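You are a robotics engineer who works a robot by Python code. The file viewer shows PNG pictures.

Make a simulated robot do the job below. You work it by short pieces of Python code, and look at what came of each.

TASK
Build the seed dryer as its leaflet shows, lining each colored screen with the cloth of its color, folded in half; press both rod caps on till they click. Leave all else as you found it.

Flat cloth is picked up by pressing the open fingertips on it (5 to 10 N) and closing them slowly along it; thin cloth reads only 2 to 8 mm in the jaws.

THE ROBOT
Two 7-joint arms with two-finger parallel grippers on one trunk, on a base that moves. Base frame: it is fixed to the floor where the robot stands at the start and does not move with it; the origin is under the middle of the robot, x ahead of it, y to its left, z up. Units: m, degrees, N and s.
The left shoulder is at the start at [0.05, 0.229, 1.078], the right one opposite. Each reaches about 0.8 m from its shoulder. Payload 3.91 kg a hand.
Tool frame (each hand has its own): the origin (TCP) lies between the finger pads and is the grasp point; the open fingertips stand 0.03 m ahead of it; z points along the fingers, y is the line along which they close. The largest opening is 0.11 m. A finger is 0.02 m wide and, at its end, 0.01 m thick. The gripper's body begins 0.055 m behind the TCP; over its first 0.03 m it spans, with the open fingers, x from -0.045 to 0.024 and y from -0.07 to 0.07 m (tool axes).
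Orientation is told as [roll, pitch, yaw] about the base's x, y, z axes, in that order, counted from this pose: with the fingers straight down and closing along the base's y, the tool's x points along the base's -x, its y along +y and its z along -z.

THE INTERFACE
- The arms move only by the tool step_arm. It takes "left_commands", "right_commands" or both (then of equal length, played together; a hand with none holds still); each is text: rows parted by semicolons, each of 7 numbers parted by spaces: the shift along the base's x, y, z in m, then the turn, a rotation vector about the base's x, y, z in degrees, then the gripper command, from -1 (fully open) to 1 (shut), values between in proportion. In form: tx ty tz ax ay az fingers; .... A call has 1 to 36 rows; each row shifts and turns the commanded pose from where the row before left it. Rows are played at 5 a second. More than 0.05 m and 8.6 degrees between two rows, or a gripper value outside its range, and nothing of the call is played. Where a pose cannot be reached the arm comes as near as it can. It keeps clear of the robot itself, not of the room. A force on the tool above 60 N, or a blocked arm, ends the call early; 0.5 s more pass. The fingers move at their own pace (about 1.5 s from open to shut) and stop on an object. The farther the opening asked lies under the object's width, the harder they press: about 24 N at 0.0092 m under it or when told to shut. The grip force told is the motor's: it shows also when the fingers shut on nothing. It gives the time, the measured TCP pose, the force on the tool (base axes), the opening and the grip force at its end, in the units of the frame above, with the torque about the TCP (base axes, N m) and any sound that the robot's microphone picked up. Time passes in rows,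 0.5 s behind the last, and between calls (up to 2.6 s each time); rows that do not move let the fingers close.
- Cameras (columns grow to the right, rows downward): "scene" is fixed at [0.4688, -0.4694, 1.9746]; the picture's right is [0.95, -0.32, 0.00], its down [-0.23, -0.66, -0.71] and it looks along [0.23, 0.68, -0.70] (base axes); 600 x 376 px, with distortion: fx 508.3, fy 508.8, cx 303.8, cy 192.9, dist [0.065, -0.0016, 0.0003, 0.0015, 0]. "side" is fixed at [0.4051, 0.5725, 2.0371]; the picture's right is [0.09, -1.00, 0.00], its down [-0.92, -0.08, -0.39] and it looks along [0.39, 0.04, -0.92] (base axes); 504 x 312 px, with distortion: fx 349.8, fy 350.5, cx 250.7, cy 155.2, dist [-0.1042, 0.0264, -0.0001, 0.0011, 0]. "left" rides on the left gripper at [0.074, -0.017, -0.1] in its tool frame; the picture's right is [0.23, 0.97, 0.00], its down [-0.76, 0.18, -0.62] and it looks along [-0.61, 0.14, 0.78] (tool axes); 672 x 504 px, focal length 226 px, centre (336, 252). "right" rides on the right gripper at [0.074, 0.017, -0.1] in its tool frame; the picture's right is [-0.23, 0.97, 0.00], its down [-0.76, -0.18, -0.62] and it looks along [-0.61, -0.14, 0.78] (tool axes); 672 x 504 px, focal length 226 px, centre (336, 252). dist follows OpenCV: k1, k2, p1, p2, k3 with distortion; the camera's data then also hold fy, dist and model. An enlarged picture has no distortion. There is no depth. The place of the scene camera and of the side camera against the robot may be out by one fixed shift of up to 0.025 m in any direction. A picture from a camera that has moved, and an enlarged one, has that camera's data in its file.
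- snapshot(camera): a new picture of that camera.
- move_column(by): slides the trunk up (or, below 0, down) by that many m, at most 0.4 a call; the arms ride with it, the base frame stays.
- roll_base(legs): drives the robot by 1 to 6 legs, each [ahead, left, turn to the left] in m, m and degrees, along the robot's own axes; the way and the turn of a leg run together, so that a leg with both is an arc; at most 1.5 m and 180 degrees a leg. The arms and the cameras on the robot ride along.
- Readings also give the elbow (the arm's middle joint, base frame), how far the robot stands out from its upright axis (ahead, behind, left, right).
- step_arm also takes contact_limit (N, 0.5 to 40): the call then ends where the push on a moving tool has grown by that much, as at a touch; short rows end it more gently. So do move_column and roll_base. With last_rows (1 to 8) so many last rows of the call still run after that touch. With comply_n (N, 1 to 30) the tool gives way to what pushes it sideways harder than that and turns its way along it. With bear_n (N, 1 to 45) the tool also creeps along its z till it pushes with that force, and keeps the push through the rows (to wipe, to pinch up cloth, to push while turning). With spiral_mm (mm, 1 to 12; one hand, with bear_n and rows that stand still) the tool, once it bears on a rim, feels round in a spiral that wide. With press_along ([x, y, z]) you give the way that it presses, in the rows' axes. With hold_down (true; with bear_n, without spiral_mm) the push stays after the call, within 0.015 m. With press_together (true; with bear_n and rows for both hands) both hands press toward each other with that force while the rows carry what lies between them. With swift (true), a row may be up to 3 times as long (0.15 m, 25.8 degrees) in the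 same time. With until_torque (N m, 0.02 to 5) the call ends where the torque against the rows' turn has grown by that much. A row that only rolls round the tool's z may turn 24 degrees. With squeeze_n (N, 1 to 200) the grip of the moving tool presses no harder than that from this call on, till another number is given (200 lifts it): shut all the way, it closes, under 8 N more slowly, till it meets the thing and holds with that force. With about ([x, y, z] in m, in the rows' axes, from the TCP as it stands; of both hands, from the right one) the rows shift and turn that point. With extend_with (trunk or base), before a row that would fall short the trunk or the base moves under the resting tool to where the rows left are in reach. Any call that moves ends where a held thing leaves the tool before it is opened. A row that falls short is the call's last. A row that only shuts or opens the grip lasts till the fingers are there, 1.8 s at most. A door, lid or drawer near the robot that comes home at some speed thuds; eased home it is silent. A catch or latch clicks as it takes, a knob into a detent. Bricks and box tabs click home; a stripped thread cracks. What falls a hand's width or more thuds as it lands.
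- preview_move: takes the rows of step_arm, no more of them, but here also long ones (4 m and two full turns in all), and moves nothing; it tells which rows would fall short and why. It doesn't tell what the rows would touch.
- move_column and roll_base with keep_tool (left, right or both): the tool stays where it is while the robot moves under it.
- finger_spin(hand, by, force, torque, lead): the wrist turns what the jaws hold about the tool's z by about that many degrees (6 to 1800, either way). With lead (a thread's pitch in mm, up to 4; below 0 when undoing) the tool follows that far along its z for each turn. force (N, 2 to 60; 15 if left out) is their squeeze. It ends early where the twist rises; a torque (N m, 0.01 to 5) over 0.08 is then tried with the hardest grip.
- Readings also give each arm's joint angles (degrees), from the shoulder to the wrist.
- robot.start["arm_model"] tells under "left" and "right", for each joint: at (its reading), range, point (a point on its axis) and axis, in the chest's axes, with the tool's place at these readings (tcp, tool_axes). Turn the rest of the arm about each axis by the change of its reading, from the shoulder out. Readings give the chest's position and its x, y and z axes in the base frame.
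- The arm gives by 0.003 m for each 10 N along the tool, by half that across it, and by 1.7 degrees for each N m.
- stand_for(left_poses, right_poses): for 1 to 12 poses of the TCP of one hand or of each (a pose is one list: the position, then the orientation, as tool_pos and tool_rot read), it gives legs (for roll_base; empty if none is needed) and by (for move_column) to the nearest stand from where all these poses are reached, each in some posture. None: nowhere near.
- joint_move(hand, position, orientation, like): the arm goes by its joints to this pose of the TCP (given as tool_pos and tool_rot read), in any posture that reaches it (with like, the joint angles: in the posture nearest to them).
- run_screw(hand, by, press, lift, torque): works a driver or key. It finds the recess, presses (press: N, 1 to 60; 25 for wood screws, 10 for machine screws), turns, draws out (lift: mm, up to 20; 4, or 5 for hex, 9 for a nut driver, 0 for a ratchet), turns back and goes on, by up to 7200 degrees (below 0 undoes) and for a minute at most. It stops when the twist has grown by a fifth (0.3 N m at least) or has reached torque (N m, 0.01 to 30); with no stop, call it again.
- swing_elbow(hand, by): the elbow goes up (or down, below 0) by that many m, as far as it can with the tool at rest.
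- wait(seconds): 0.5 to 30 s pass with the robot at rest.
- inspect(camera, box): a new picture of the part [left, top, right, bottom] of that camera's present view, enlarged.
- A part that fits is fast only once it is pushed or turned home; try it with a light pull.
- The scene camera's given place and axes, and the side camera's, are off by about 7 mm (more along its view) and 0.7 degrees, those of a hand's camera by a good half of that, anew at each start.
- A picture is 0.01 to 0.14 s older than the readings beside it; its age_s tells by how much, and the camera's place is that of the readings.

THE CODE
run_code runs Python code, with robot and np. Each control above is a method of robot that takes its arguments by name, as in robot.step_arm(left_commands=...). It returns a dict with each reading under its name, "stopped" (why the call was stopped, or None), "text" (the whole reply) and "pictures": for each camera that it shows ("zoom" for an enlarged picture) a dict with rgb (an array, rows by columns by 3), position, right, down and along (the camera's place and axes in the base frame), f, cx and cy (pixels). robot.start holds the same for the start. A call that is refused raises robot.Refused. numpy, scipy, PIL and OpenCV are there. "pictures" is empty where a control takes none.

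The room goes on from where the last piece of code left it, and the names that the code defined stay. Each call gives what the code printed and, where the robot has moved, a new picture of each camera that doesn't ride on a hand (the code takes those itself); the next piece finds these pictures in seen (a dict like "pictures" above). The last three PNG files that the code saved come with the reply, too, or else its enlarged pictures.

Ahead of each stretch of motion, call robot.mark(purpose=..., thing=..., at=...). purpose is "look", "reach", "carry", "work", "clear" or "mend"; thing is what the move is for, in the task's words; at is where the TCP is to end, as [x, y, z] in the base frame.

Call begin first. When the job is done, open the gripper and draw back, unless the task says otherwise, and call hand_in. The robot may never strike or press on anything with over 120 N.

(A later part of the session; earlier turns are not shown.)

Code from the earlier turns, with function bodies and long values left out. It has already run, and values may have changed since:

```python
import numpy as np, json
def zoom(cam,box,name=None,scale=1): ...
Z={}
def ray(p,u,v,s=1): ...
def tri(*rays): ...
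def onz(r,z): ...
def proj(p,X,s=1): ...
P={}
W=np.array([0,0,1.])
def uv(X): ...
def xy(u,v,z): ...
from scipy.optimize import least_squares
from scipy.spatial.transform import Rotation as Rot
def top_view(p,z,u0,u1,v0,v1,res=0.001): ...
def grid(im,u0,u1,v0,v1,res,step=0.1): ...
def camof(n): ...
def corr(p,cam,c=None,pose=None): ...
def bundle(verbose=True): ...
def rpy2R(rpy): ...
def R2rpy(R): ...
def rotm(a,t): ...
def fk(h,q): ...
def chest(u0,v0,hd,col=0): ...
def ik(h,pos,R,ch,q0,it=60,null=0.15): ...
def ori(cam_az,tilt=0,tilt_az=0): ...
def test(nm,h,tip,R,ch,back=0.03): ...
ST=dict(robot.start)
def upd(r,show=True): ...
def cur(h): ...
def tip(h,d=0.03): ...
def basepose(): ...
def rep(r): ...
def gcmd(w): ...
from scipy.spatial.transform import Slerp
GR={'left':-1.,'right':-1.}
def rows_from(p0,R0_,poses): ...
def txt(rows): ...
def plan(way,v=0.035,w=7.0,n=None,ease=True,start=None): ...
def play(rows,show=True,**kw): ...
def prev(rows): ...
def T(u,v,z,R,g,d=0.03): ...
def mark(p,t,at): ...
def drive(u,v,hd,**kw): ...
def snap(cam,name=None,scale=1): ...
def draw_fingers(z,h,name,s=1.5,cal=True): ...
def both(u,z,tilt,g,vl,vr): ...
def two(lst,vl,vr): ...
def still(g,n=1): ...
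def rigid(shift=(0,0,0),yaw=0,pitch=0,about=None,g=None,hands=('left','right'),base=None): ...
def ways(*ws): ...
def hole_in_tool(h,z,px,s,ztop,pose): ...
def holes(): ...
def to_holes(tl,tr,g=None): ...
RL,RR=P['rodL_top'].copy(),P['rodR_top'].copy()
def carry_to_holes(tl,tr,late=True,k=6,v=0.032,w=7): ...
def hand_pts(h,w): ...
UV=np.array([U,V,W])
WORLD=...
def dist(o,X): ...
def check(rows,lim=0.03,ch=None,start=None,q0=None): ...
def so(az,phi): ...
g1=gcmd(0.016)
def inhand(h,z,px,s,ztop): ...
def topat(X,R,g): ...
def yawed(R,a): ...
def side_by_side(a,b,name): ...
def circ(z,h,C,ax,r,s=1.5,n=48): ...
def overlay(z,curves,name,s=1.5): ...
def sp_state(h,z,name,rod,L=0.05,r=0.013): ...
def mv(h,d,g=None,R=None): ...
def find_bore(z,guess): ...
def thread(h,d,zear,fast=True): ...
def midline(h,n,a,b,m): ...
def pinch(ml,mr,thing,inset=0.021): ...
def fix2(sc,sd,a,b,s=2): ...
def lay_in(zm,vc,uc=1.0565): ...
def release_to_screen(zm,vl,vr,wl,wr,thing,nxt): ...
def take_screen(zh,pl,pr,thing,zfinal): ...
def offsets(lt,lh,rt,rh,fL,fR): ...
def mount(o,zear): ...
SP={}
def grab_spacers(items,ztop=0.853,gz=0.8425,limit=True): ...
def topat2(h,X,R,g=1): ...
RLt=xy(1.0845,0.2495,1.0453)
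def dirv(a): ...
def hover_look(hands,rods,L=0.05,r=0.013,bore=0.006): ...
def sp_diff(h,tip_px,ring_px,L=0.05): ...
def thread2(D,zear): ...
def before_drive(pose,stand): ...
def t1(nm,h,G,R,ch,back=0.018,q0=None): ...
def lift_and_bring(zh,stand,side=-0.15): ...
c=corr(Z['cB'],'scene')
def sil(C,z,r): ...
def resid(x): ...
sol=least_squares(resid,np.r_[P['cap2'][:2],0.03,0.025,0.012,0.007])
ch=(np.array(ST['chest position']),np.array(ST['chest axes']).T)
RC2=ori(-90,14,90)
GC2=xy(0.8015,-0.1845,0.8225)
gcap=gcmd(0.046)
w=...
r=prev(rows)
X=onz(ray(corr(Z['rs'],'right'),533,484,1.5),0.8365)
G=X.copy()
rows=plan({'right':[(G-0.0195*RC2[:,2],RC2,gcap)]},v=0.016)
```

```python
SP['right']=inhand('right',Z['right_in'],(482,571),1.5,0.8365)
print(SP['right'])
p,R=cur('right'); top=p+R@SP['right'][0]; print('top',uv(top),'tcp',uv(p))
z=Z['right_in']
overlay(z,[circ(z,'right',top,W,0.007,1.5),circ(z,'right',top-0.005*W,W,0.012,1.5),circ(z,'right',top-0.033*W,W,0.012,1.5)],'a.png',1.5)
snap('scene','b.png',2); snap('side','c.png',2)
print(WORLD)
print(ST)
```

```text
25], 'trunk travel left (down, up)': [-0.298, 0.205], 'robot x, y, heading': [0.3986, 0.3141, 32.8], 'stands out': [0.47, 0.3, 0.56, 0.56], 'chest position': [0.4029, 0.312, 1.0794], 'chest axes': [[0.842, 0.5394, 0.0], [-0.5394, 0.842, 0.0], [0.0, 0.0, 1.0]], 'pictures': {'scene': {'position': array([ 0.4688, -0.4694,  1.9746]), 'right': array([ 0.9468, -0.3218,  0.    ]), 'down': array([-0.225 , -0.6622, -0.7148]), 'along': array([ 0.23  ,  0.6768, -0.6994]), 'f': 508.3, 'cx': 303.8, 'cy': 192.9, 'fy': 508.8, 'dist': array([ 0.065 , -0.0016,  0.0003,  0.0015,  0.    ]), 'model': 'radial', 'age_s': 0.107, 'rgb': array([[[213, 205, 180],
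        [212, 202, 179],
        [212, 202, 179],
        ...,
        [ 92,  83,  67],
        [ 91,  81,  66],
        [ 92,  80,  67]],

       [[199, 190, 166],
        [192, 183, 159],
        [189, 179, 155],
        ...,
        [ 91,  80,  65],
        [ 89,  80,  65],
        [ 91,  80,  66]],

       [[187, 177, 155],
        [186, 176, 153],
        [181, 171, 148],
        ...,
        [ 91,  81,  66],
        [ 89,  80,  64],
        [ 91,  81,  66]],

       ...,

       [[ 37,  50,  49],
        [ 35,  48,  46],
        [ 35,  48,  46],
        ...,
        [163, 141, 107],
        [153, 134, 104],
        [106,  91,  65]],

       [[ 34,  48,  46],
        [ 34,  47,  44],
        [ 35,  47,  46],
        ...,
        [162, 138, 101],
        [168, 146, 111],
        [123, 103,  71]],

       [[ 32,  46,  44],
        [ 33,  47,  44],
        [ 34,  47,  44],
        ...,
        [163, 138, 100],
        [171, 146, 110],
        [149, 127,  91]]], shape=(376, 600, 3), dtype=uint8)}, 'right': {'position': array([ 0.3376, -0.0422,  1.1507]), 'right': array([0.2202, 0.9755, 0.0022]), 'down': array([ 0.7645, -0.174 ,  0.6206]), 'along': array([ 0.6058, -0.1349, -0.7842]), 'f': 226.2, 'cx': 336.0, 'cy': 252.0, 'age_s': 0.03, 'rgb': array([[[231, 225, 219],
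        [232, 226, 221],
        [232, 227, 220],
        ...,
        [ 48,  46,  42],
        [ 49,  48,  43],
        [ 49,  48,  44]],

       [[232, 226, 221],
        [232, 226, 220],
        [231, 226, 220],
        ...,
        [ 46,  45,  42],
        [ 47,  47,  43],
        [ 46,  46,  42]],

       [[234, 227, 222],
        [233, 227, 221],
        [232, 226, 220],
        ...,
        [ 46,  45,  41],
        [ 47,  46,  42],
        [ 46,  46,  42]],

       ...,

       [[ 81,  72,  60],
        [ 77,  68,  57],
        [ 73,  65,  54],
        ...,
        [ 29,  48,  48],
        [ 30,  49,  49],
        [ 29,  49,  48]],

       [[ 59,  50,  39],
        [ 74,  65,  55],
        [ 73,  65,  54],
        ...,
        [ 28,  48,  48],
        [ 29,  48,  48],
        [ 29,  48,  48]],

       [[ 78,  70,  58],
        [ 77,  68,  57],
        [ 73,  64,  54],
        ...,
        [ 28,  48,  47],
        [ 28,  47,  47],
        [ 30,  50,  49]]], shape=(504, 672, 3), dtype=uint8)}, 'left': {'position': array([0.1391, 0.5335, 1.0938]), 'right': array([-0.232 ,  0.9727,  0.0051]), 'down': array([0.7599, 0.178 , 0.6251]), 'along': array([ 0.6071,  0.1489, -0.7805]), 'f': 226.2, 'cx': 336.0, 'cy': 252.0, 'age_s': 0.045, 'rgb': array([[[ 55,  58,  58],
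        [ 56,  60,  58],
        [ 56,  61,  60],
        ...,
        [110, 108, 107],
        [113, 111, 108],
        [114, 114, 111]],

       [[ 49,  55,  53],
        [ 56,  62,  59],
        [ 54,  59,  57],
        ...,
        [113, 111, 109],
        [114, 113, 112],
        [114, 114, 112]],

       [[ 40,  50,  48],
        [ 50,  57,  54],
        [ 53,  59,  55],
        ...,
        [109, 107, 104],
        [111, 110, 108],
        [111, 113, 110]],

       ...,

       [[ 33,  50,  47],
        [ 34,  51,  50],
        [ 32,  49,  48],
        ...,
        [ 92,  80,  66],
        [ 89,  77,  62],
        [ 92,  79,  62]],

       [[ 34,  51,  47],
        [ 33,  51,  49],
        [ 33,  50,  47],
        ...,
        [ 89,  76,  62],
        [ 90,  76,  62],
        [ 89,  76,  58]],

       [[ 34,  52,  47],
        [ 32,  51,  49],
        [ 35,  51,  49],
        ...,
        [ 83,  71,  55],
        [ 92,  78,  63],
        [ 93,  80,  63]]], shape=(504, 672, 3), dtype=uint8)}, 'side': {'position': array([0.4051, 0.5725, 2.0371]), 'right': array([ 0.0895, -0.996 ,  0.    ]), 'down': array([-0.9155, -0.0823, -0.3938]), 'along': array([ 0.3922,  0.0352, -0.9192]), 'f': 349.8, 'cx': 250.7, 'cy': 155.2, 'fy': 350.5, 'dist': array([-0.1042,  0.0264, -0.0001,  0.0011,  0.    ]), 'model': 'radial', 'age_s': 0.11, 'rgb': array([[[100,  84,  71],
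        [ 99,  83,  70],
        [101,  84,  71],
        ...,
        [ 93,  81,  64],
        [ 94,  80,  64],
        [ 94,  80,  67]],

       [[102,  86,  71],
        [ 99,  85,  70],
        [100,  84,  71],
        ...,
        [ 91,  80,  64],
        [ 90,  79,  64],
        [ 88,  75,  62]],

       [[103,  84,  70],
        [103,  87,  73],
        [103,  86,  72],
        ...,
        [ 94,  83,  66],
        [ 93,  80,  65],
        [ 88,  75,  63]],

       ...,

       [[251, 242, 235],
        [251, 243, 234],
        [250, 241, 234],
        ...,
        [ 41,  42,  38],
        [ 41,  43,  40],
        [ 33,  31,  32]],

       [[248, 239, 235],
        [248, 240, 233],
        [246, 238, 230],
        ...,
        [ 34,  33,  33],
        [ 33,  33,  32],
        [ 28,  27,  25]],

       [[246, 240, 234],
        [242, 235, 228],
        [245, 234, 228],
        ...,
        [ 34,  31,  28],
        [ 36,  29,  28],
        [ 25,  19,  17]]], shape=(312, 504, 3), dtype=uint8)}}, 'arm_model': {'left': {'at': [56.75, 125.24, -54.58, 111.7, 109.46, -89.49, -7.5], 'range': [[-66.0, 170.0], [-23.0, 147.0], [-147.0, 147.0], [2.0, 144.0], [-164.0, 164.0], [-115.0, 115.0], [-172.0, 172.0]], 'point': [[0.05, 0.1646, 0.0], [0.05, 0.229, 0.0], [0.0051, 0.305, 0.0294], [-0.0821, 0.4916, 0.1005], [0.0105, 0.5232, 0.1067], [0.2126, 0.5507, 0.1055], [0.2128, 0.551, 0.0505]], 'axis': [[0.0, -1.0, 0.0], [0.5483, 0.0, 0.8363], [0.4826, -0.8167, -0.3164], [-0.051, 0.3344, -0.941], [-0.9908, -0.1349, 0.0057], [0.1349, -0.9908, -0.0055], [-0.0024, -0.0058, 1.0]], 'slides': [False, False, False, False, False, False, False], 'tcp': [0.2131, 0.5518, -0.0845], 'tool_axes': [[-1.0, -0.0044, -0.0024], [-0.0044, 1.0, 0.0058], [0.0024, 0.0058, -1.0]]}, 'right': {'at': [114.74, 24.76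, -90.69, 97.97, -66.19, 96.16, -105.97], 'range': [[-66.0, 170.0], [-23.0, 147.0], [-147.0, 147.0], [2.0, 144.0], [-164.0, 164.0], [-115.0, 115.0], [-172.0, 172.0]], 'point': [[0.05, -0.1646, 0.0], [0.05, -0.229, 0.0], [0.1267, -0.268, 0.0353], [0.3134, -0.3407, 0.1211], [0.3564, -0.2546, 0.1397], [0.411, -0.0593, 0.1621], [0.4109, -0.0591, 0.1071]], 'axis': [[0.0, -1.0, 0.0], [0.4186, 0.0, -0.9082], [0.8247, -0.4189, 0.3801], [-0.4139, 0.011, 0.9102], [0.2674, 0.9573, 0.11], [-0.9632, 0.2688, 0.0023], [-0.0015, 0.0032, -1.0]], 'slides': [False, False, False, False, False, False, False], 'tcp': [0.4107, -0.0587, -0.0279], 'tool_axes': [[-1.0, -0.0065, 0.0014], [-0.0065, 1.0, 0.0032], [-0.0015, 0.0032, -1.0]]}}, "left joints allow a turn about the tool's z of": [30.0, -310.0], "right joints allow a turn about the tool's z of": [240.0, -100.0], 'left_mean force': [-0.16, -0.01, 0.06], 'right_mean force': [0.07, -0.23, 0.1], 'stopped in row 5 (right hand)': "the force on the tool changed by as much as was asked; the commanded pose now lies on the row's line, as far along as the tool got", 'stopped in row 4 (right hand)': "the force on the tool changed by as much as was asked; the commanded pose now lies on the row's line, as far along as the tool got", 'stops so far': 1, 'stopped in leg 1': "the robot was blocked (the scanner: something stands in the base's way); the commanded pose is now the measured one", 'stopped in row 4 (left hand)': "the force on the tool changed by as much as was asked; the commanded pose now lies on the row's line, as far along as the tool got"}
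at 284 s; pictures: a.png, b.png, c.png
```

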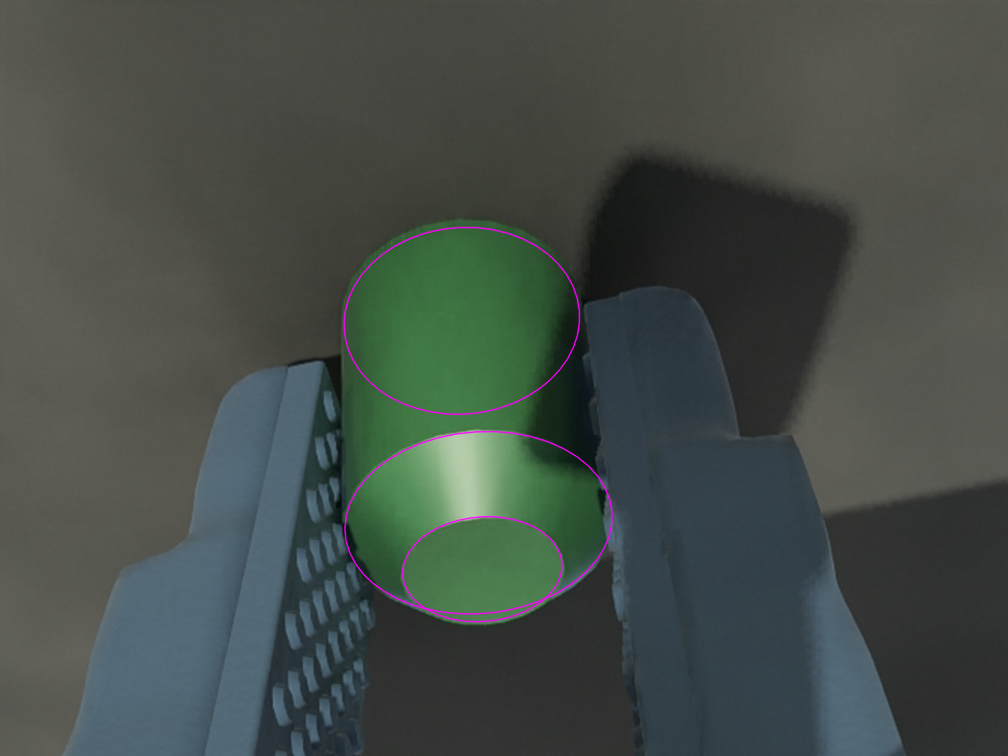

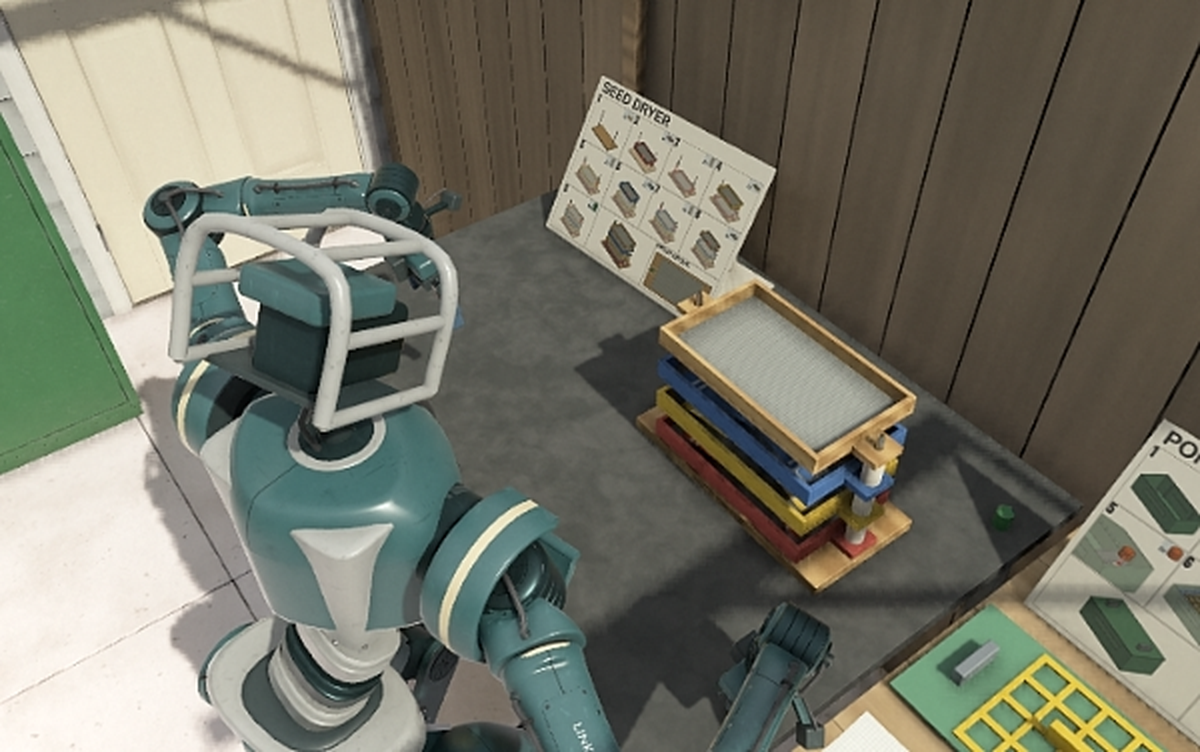

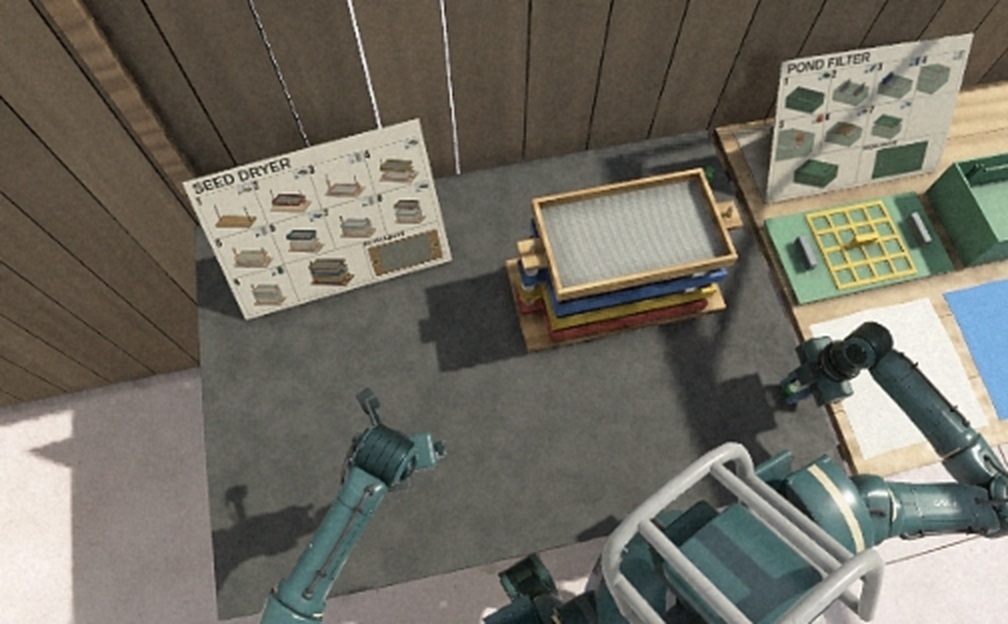

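```python
print(SP['right']); p,R=cur('right'); print('top',uv(p+R@SP['right'][0]),'tcp',uv(p))
print(WORLD)
WORLD.pop('cap2',None)
for yw in [0,-10,-15,-20]:
    R1=yawed(cur('right')[1],yw)
    top=xy(1.0793,0.2477,1.0453+0.008+0.033)
    way={'right':[mv('right',(0,0.004,0.05)), topat2('right',xy(0.84,-0.10,1.03),yawed(cur('right')[1],yw*0.3)), topat2('right',xy(0.96,0.13,1.115),yawed(cur('right')[1],yw*0.75)), topat2('right',top+0.02*W+xy(-0.015,-0.015,0),R1), topat2('right',top,R1)]}
    rows=plan(way,v=0.04); print(yw,len(rows['right'])); check(rows); print(prev(rows))
```

```text
(array([-0.0045, -0.0014,  0.0063]), array([-0.2453,  0.0017, -0.9694]))
top [ 0.8045 -0.1842  0.8365] tcp [ 0.803  -0.1902  0.8415]
{'table': ('box', (0.635, 1.41), (-0.25, 0.89), (0.77, 0.805)), 'dryer': ('box', (0.992, 1.175), (-0.078, 0.228), (0.8, 1.04)), 'rodL': ('cyl', 1.084, 0.249, 0.005, 1.046), 'rodR': ('cyl', 1.083, -0.099, 0.005, 1.046), 'fence': ('box', (1.42, 1.5), (-1, 1.5), (0, 2)), 'cap1': ('cyl', np.float64(1.2879941587694956), np.float64(-0.1916725751247185), 0.013, np.float64(0.8335942758008499)), 'cap2': ('cyl', np.float64(0.8019725498057738), np.float64(-0.1833053907041174), 0.013, np.float64(0.8335602432580055)), 'spL': ('box', (1.058, 1.11), (0.228, 0.272), (0.8, 1.022)), 'spR': ('box', (1.057, 1.109), (-0.122, -0.078), (0.8, 1.022)), 'board': ('box', (0.985, 1.18), (-0.123, 0.275), (0.8, 0.823))}
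0 19
right end q [110  12 -90  45 111 -96 -39] elbow [ 0.88 -0.01  1.19] ik err 0.0000 close: {('fing', 'table'): (19, 0), ('fing', 'dryer'): (23, 18), ('fing', 'rodL'): (15, 18)}
preview 19 rows: every row is in reach
{'stopped': None, 'text': 'every row is in reach', 'every row is in reach': '', 'pictures': {}}
-10 19
right end q [111  14 -90  49 109 -94 -27] elbow [ 0.88 -0.02  1.19] ik err 0.0000 close: {('fing', 'table'): (19, 0), ('fing', 'dryer'): (22, 18), ('fing', 'rodL'): (15, 18)}
preview 19 rows: every row is in reach
{'stopped': None, 'text': 'every row is in reach', 'every row is in reach': '', 'pictures': {}}
-15 19
right end q [111  14 -90  51 108 -93 -21] elbow [ 0.88 -0.02  1.19] ik err 0.0000 close: {('fing', 'table'): (19, 0), ('fing', 'dryer'): (21, 18), ('fing', 'rodL'): (15, 18)}
preview 19 rows: every row is in reach
{'stopped': None, 'text': 'every row is in reach', 'every row is in reach': '', 'pictures': {}}
-20 19
right end q [111  15 -91  53 107 -92 -15] elbow [ 0.88 -0.02  1.19] ik err 0.0000 close: {('fing', 'table'): (19, 0), ('fing', 'dryer'): (21, 18), ('fing', 'rodL'): (15, 18)}
preview 19 rows: every row is in reach
{'stopped': None, 'text': 'every row is in reach', 'every row is in reach': '', 'pictures': {}}
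at 284 s; pictures: scene, side
```

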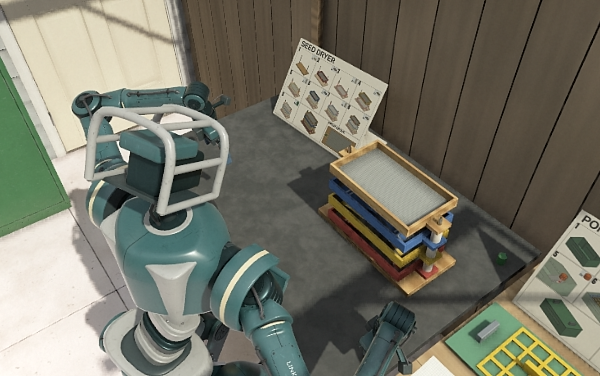

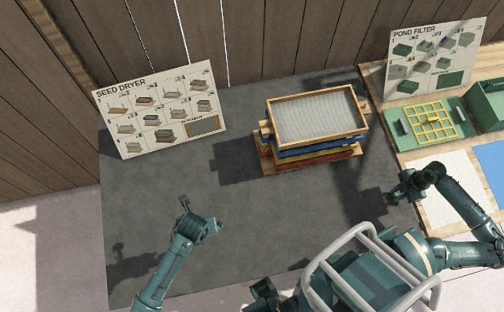

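```python
yw=-8
R0=cur('right')[1]; R1=yawed(R0,yw)
top=xy(1.0793,0.2477,1.0453+0.008+0.033)
way={'right':[mv('right',(0,0.004,0.05)), topat2('right',xy(0.84,-0.10,1.03),yawed(R0,yw*0.3)), topat2('right',xy(0.96,0.13,1.115),yawed(R0,yw*0.75)), topat2('right',top+0.02*W+xy(-0.015,-0.015,0),R1), topat2('right',top,R1)]}
rows=plan(way,v=0.037); rows['right']=np.vstack([rows['right'],still(1,2)])
mark('carry','rod cap',way['right'][-1][0]-0.03*W)
r=play(rows)
hover_look(['right'],{'right':RLt},L=0.033,r=0.012,bore=0.007)
snap('right','c.png',1.5)
```

```text
t 290.9 stopped: None base [ 0.4762  0.1756 14.8   ] chest z 1.0793
  left tip [0.802  0.5126 0.9815] z [ 0.244 -0.233 -0.941] x [-0.251  0.922 -0.294] F [-0.4  0.1  0.1] T [-0.02 -0.04 -0.02] w 0.1075 g 0.1 q [ 116   65  -96  121  102  -92 -138]
  right tip [1.0777 0.2501 1.0627] z [ 0.03   0.245 -0.969] x [-0.137 -0.959 -0.246] F [-0.3 -0.3  0. ] T [ 0.03 -0.04  0.  ] w 0.0232 g 23.4 q [ 112    0  -96   29  107 -106   71]
right top [1.0791 0.2484 1.0868] bot [1.0789 0.2485 1.0538] axis [ 0.0031 -0.0015  1.    ]
at 291 s; pictures: scene, side, a.png, b.png, c.png
```

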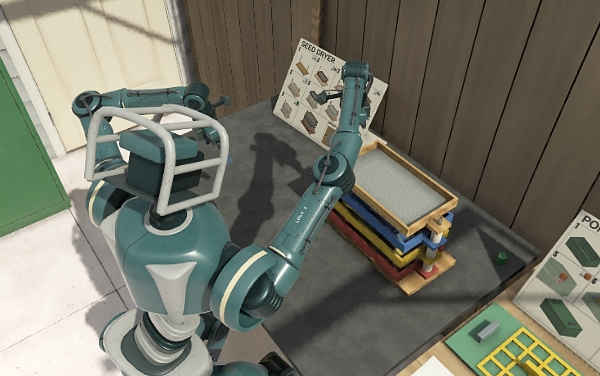

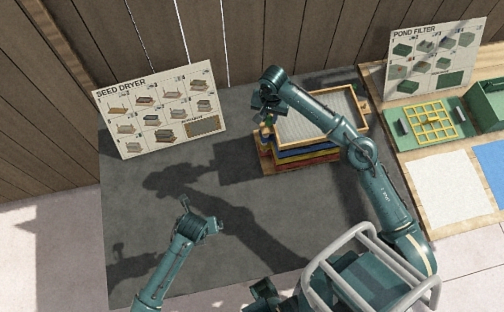

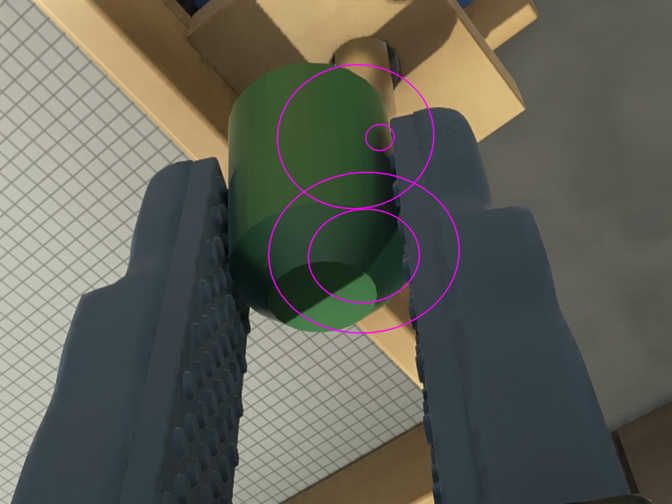

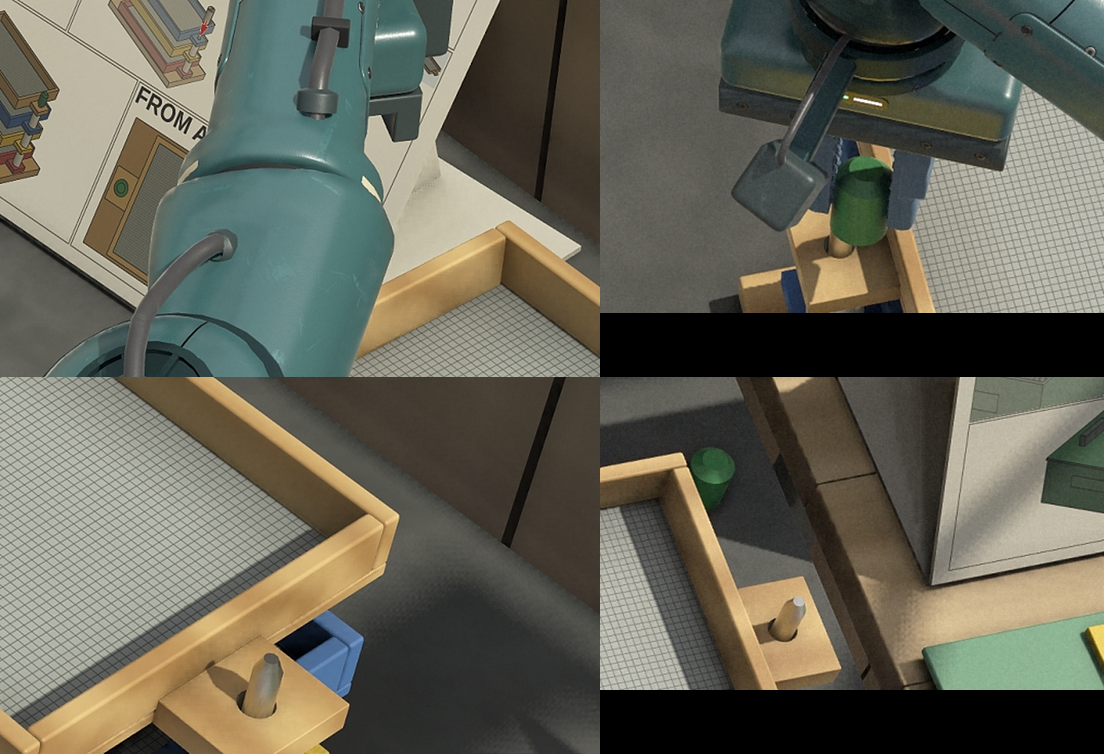

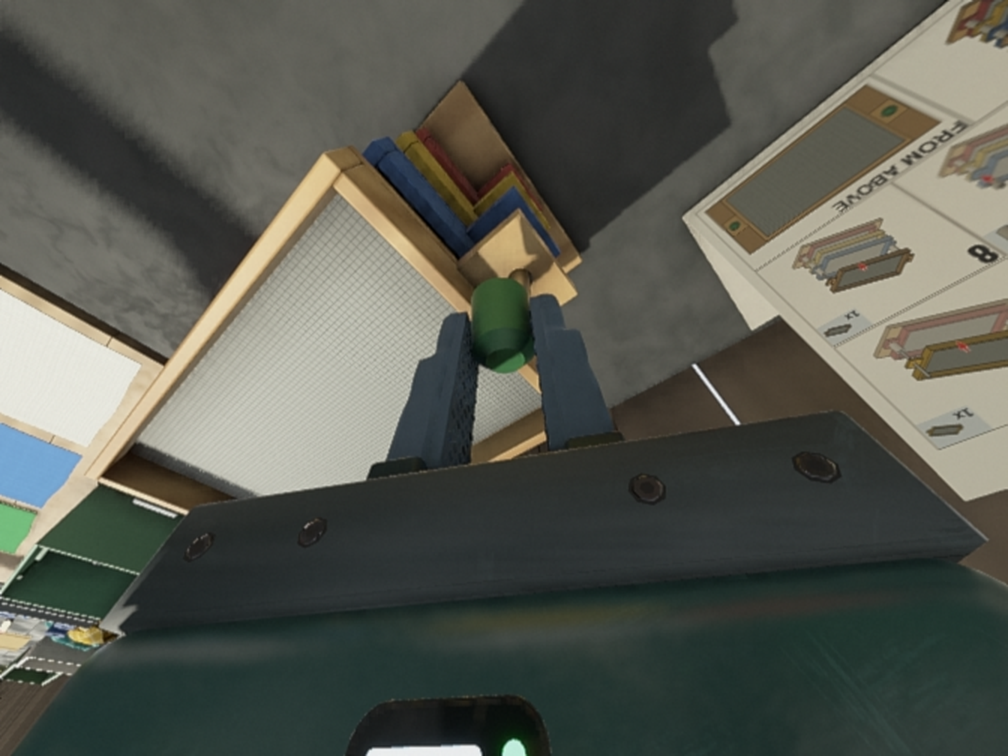

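```python
print(r['text'])
print(r['right_tool_rot'] if 'right_tool_rot' in r else [k for k in r if k!='pictures'])
z=Z['right_hv']; print({k:v for k,v in z.items() if k!='rgb'})
print(rows['right'])
q=np.array(ST['right_joint angles'],float); ch=(np.array(ST['chest position']),np.array(ST['chest axes']).T)
f=fk('right',q); print(uv(ch[1]@f[0]+ch[0]), UV@ch[1]@f[1])
```

```text
t: 290.9
left_tool_pos: [0.5952, 0.7397, 1.0097]
left_tool_rot: [0.0, 10.0, -162.1]
left_contact_force: [-0.4, 0.0, 0.1]
left_mean force: [-0.4, -0.01, 0.06]
left_wrist_torque: [-0.01, -0.05, -0.02]
left_width: 0.1075
left_finger_force: 0.1
left_joint angles: [115.8, 65.1, -95.9, 121.2, 101.8, -91.9, -138.3]
left_elbow: [0.2872, 0.8342, 1.1419]
right_tool_pos: [0.9491, 0.5636, 1.0918]
right_tool_rot: [0.0, 0.2, -8.1]
right_contact_force: [-0.2, -0.4, 0.0]
right_mean force: [0.05, 0.07, -0.06]
right_wrist_torque: [0.04, -0.03, 0.0]
right_width: 0.0232
right_finger_force: 23.4
right_joint angles: [112.0, 0.1, -96.4, 28.9, 106.6, -106.2, 70.7]
right_elbow: [0.8011, 0.318, 1.1929]
right joints allow a turn about the tool's z of: [100.0, -240.0]
trunk travel left (down, up): [-0.298, 0.205]
robot x, y, heading: [0.3986, 0.3141, 32.8]
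stands out: [0.65, 0.3, 0.56, 0.3]
chest position: [0.4028, 0.3119, 1.0793]
chest axes: [[0.842, 0.5394, 0.0001], [-0.5394, 0.842, 0.0], [-0.0001, -0.0001, 1.0]]
stops so far: 1
[0.0, 0.2, -8.1]
{'position': array([0.8797, 0.5912, 1.1927]), 'right': array([ 0.3615,  0.9323, -0.0009]), 'down': array([ 0.7322, -0.2834,  0.6193]), 'along': array([ 0.5771, -0.2246, -0.7852]), 'f': 950.2, 'cx': 319.2, 'cy': 344.4, 'age_s': 0.017}
[[-0.0004  0.0009  0.0142  0.     -0.      0.      1.    ]
 [-0.0008  0.002   0.0288  0.      0.      0.      1.    ]
 [-0.0001  0.0032  0.0185 -0.5749  0.43   -4.7332  1.    ]
 [ 0.0001  0.0033  0.0146 -0.8168  0.611  -6.7247  1.    ]
 [ 0.0001  0.0033  0.0128 -0.8168  0.611  -6.7247  1.    ]
 [ 0.0002  0.0034  0.0112 -0.8168  0.611  -6.7247  1.    ]
 [ 0.0003  0.0035  0.0098 -0.8168  0.611  -6.7247  1.    ]
 [ 0.0003  0.0037  0.0086 -0.8168  0.611  -6.7247  1.    ]
 [ 0.0004  0.004   0.0077 -0.8168  0.611  -6.7247  1.    ]
 [ 0.0005  0.0043  0.007  -0.8168  0.611  -6.7247  1.    ]
 [ 0.0005  0.0047  0.0064 -0.8168  0.611  -6.7247  1.    ]
 [ 0.0006  0.0051  0.0061 -0.8168  0.611  -6.7247  1.    ]
 [ 0.0007  0.0056  0.006  -0.8168  0.611  -6.7247  1.    ]
 [ 0.0007  0.0062  0.0061 -0.8168  0.611  -6.7247  1.    ]
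 [ 0.0008  0.0069  0.0064 -0.8168  0.611  -6.7247  1.    ]
 [ 0.0009  0.0076  0.007  -0.8168  0.611  -6.7247  1.    ]
 [ 0.0009  0.0083  0.0077 -0.8168  0.611  -6.7247  1.    ]
 [ 0.001   0.0091  0.0087 -0.8168  0.611  -6.7247  1.    ]
 [ 0.0012  0.0108  0.01   -0.5049  0.379  -4.3429  1.    ]
 [ 0.0024  0.0202  0.0126  0.      0.     -0.4742  1.    ]
 [ 0.0037  0.0294  0.0144  0.     -0.     -0.4742  1.    ]
 [ 0.005   0.036   0.0149 -0.     -0.     -0.4742  1.    ]
 [ 0.006   0.04    0.0141  0.     -0.     -0.4742  1.    ]
 [ 0.007   0.0415  0.0121 -0.     -0.     -0.4742  1.    ]
 [ 0.0078  0.0404  0.0087 -0.     -0.     -0.4742  1.    ]
 [ 0.0084  0.0367  0.004  -0.      0.     -0.4742  1.    ]
 [ 0.0113  0.0333 -0.0001  0.     -0.     -0.4871  1.    ]
 [ 0.0171  0.0338 -0.0012  0.      0.     -0.4906  1.    ]
 [ 0.0192  0.0326 -0.0023 -0.      0.     -0.4906  1.    ]
 [ 0.0174  0.0296 -0.0036  0.     -0.     -0.4906  1.    ]
 [ 0.0098  0.0189 -0.0106 -0.      0.     -0.1413  1.    ]
 [ 0.0039  0.0078 -0.0107  0.      0.      0.      1.    ]
 [ 0.      0.      0.      0.      0.      0.      1.    ]
 [ 0.      0.      0.      0.      0.      0.      1.    ]]
[1.0768 0.2425 1.0925] [[-0.8979  0.44   -0.0028]
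 [ 0.44    0.8979  0.0021]
 [ 0.0034  0.0006 -1.    ]]
at 291 s; pictures: none, as the robot has not moved
```

```python
RG2=R0.copy()
R0=np.diag([-1.,1.,-1.])
p,R=cur('right'); print(UV@R); print('top',uv(p+R@SP['right'][0]),'axis',uv(R@SP['right'][1]))
R1=yawed(RG2,-10); print('target axis',uv(R1@SP['right'][1]))
top=xy(1.0793,0.2477,1.0453+0.010+0.033)
Rm=Slerp([0,1],Rot.from_matrix([R,R1]))(0.5).as_matrix()
way={'right':[topat2('right',top+0.008*W,Rm),topat2('right',top,R1)]}
rows=plan(way,v=0.037,w=7.5); print(len(rows['right'])); check(rows); print(prev(rows)['text'])
z=Z['right_hv']
tp=p+R@SP['right'][0]; ax=R@SP['right'][1]
overlay(z,[circ(z,'right',tp,ax,0.007,1.5),circ(z,'right',tp-0.005*ax,ax,0.012,1.5),circ(z,'right',tp-0.033*ax,ax,0.012,1.5),circ(z,'right',RLt,W,0.0023,1.5),circ(z,'right',RLt-0.0238*W,W,0.005,1.5)],'a.png',1.5)
```

```text
[[-0.898   0.4399 -0.0031]
 [ 0.4399  0.898   0.0015]
 [ 0.0035  0.     -1.    ]]
top [1.0802 0.2394 1.0855] axis [ 0.2241 -0.1079  0.9686]
target axis [-0.  0.  1.]
17
right end q [109  14 -86  49 105 -96 -27] elbow [ 0.88 -0.02  1.18] ik err 0.0000 close: {('fing', 'dryer'): (23, 0), ('fing', 'rodL'): (17, 16)}
preview 17 rows: every row is in reach
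every row is in reach
at 291 s; pictures: scene, side, a.png
```

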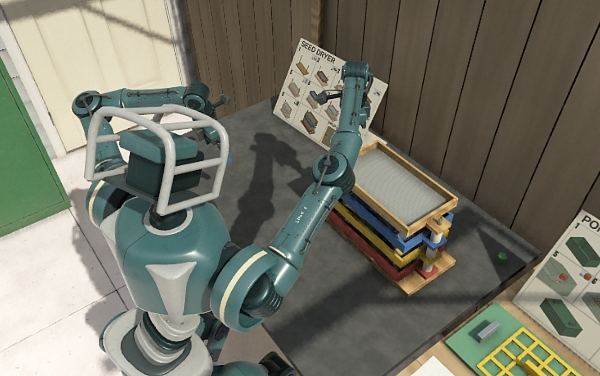

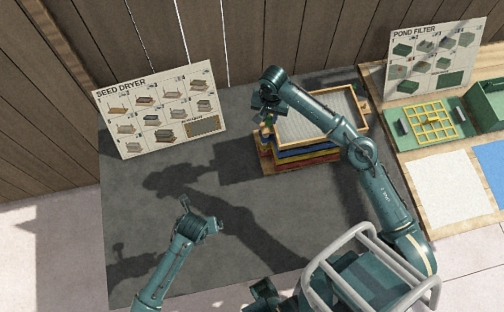

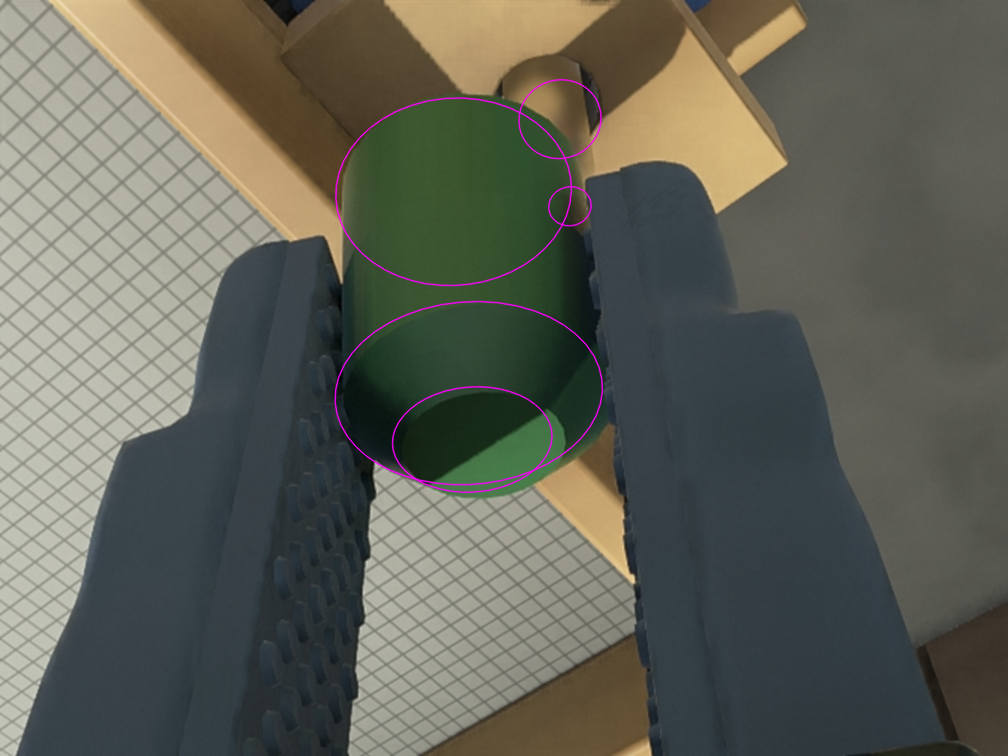

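```python
mark('mend','rod cap',way['right'][-1][0])
rows['right']=np.vstack([rows['right'],still(1,2)])
r=play(rows)
hover_look(['right'],{'right':RLt},L=0.033,r=0.012,bore=0.007)
z=zoom('right',[280,140,400,260]); Z['right_hv']=z
p,R=cur('right'); tp=p+R@SP['right'][0]; ax=R@SP['right'][1]
overlay(z,[circ(z,'right',tp,ax,0.007,1.5),circ(z,'right',tp-0.005*ax,ax,0.012,1.5),circ(z,'right',tp-0.033*ax,ax,0.012,1.5),circ(z,'right',RLt,W,0.0023,1.5),circ(z,'right',RLt-0.0238*W,W,0.005,1.5)],'a.png',1.5)
Z['sd_L2']=zoom('side',[245,100,290,140],'c.png',2)
```

```text
t 294.9 stopped: None base [ 0.4762  0.1756 14.8   ] chest z 1.0783
  left tip [0.7999 0.5195 0.9801] z [ 0.174 -0.002 -0.985] x [ 0.985 -0.002  0.174] F [-0.4 -0.1  0.3] T [ 0.01 -0.04 -0.01] w 0.1075 g 0.0 q [ 116   65  -96  121  102  -92 -138]
  right tip [1.0786 0.2493 1.0638] z [ 0.041  0.245 -0.969] x [-0.165 -0.954 -0.249] F [-0.1 -0.2  0.1] T [ 0.02 -0.02  0.  ] w 0.0232 g 23.7 q [109  14 -85  49 105 -96 -27]
right top [1.0798 0.2475 1.0879] bot [1.0798 0.2476 1.0549] axis [-0.0006 -0.0034  1.    ]
at 295 s; pictures: scene, side, b.png, a.png, c.png
```

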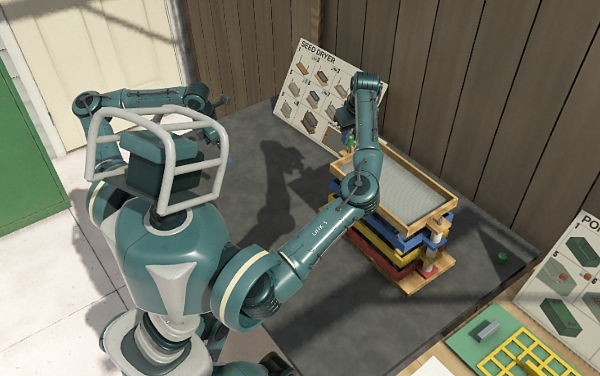

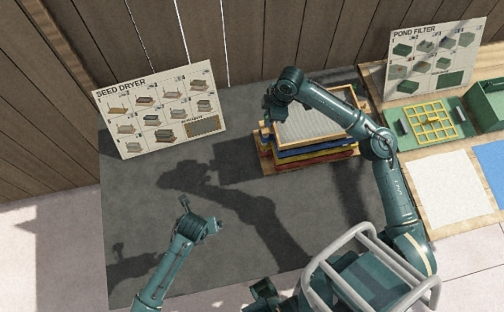

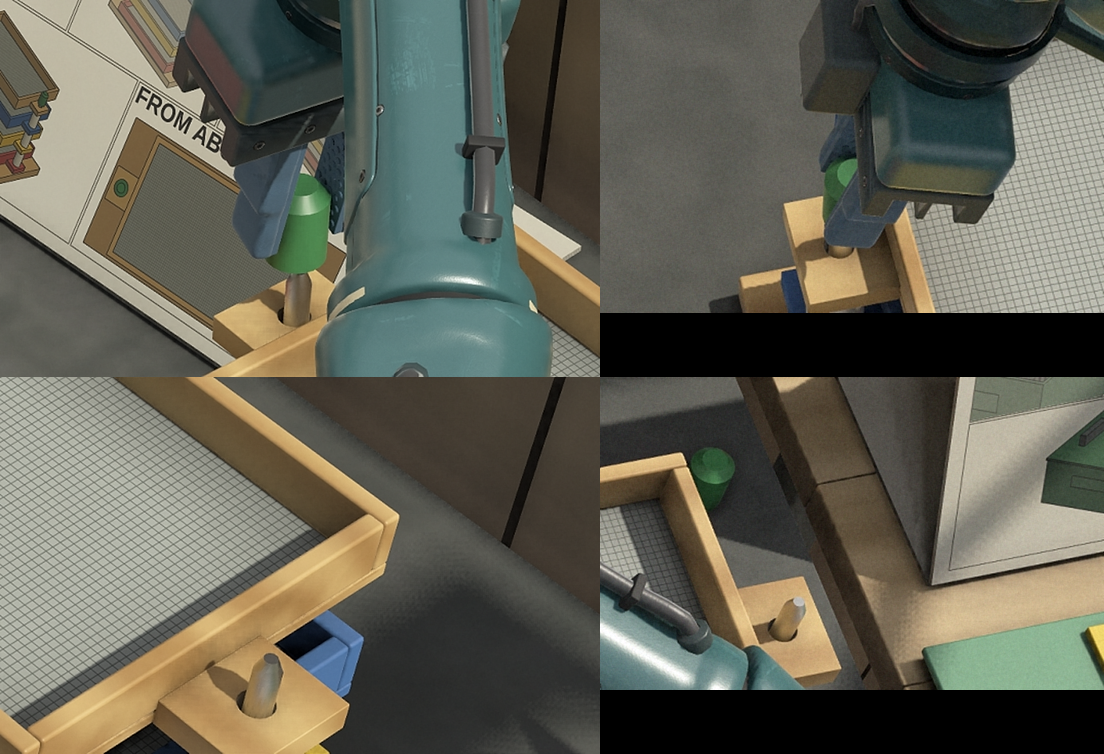

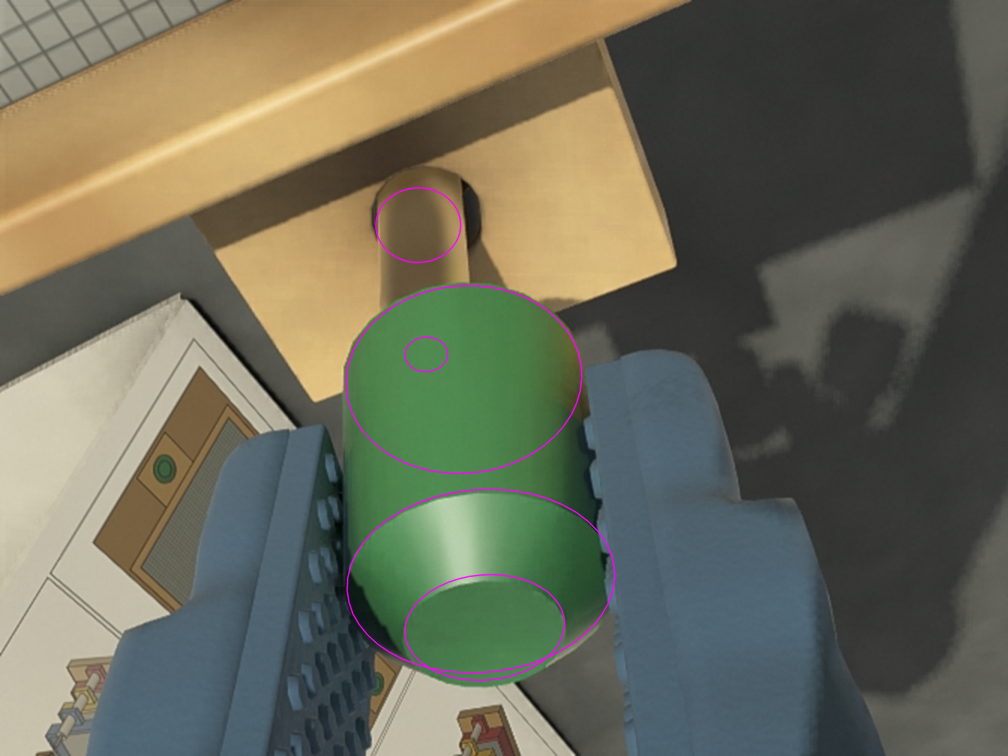

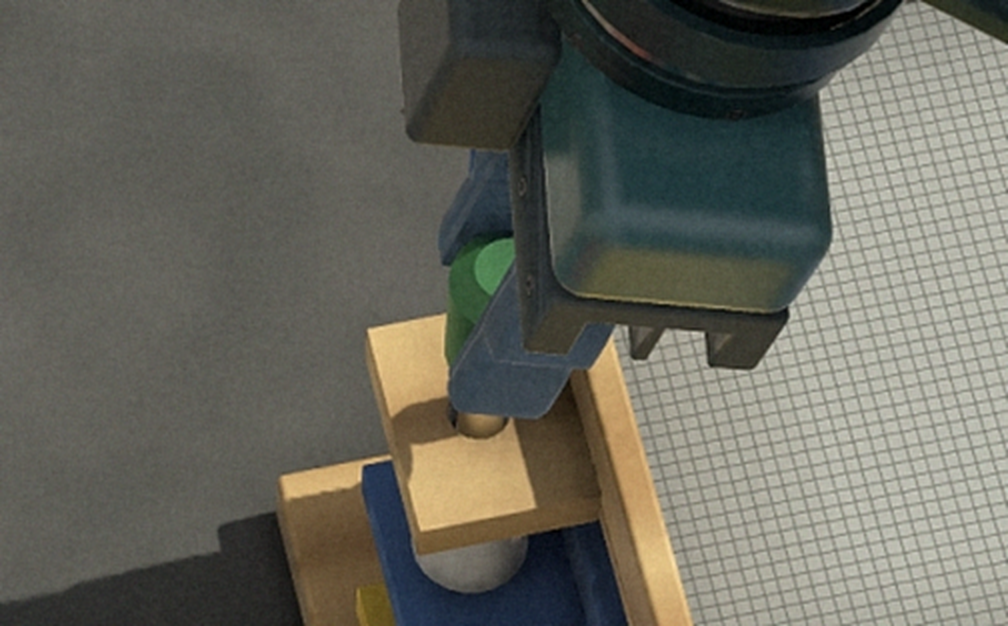

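```python
Z['sc_L3']=zoom('scene',[340,130,362,156]); z3=Z['sc_L3']
Z['sd_L3']=zoom('side',[257,110,277,130]); z4=Z['sd_L3']
print(z3['rgb'].shape,z4['rgb'].shape)
top=RL+xy(0,0,0.0426)
overlay(z3,[circ(z3,'scene',top,W,0.007,2),circ(z3,'scene',top-0.005*W,W,0.012,2),circ(z3,'scene',top-0.033*W,W,0.012,2),circ(z3,'scene',RL,W,0.0023,2),circ(z3,'scene',RL-0.0238*W,W,0.005,2)],'a.png',2)
overlay(z4,[circ(z4,'side',top,W,0.007,2),circ(z4,'side',top-0.005*W,W,0.012,2),circ(z4,'side',top-0.033*W,W,0.012,2),circ(z4,'side',RL,W,0.0023,2),circ(z4,'side',RL-0.0238*W,W,0.005,2)],'b.png',2)
c=corr(Z['right_hv'],'right')
for zz in [1.0215,1.0235,1.0195]: print(zz,uv(onz(ray(c,427,214,1.5),zz)),uv(onz(ray(c,421,212,1.5),zz)))
print(uv(onz(ray(c,484,632,1.5),1.0879)))
```

```text
(377, 600, 3) (313, 504, 3)
1.0215 [1.0829 0.2486 1.0215] [1.0834 0.248  1.0215]
1.0235 [1.0824 0.2473 1.0235] [1.0829 0.2468 1.0235]
1.0195 [1.0834 0.2498 1.0195] [1.0839 0.2492 1.0195]
[1.08   0.2479 1.0879]
at 295 s; pictures: a.png, b.png
```

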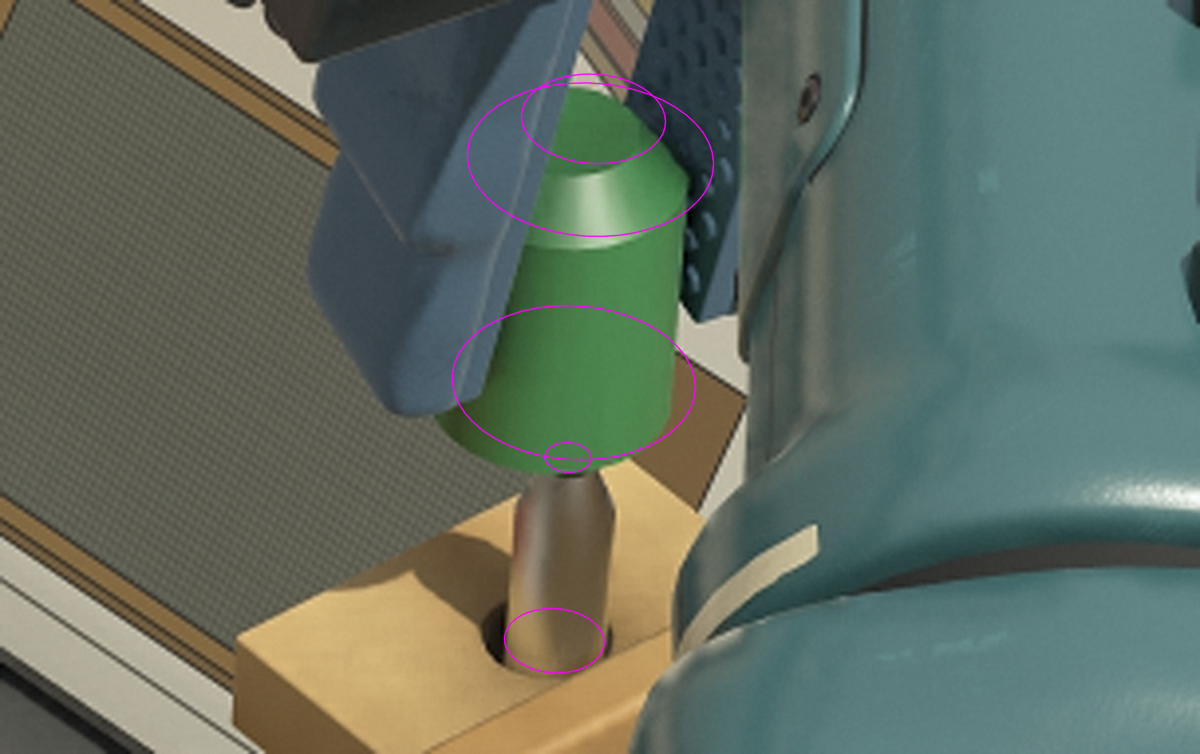

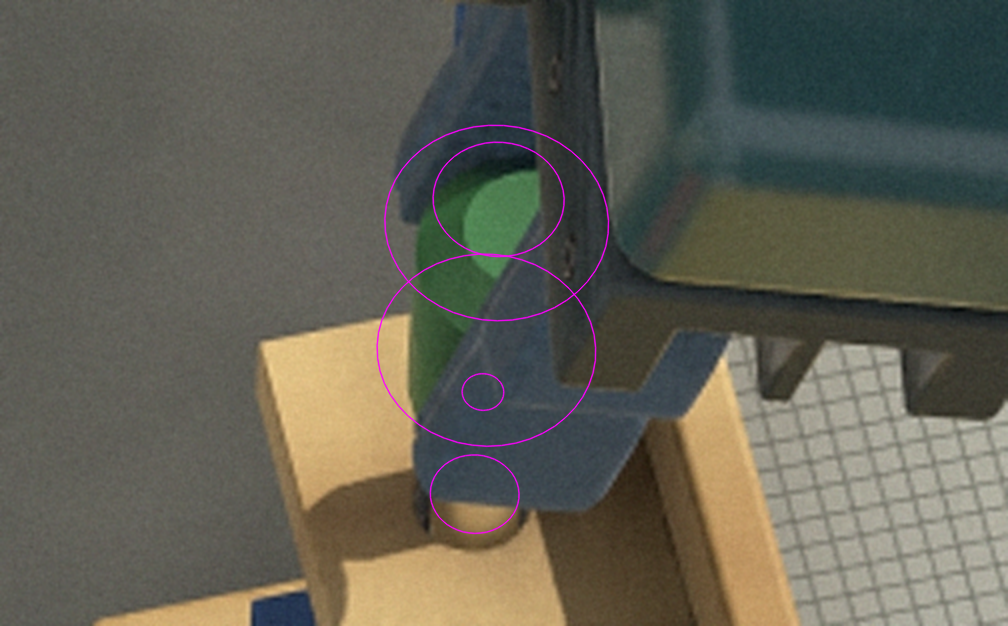

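```python
X,e=fix2('sc_L3','sd_L3',(575,129),(525,226),2); print(uv(X),e,'rod',uv(RL),'diff',uv(RL-X))
X2,e=fix2('sc_L3','sd_L3',(569,165),(523,253),2); print(uv(X2),e)
print(uv(onz(ray(corr(Z['sc_L3'],'scene'),553,396,2),X[2]-0.033)))
```

```text
[1.0801 0.2474 1.0895] 0.00035664193851050216 rod [1.0845 0.2492 1.0453] diff [ 0.0044  0.0018 -0.0443]
[1.0796 0.2475 1.0851] 0.0005617936421413311
[1.0801 0.2472 1.0565]
at 295 s; pictures: none, as the robot has not moved
```

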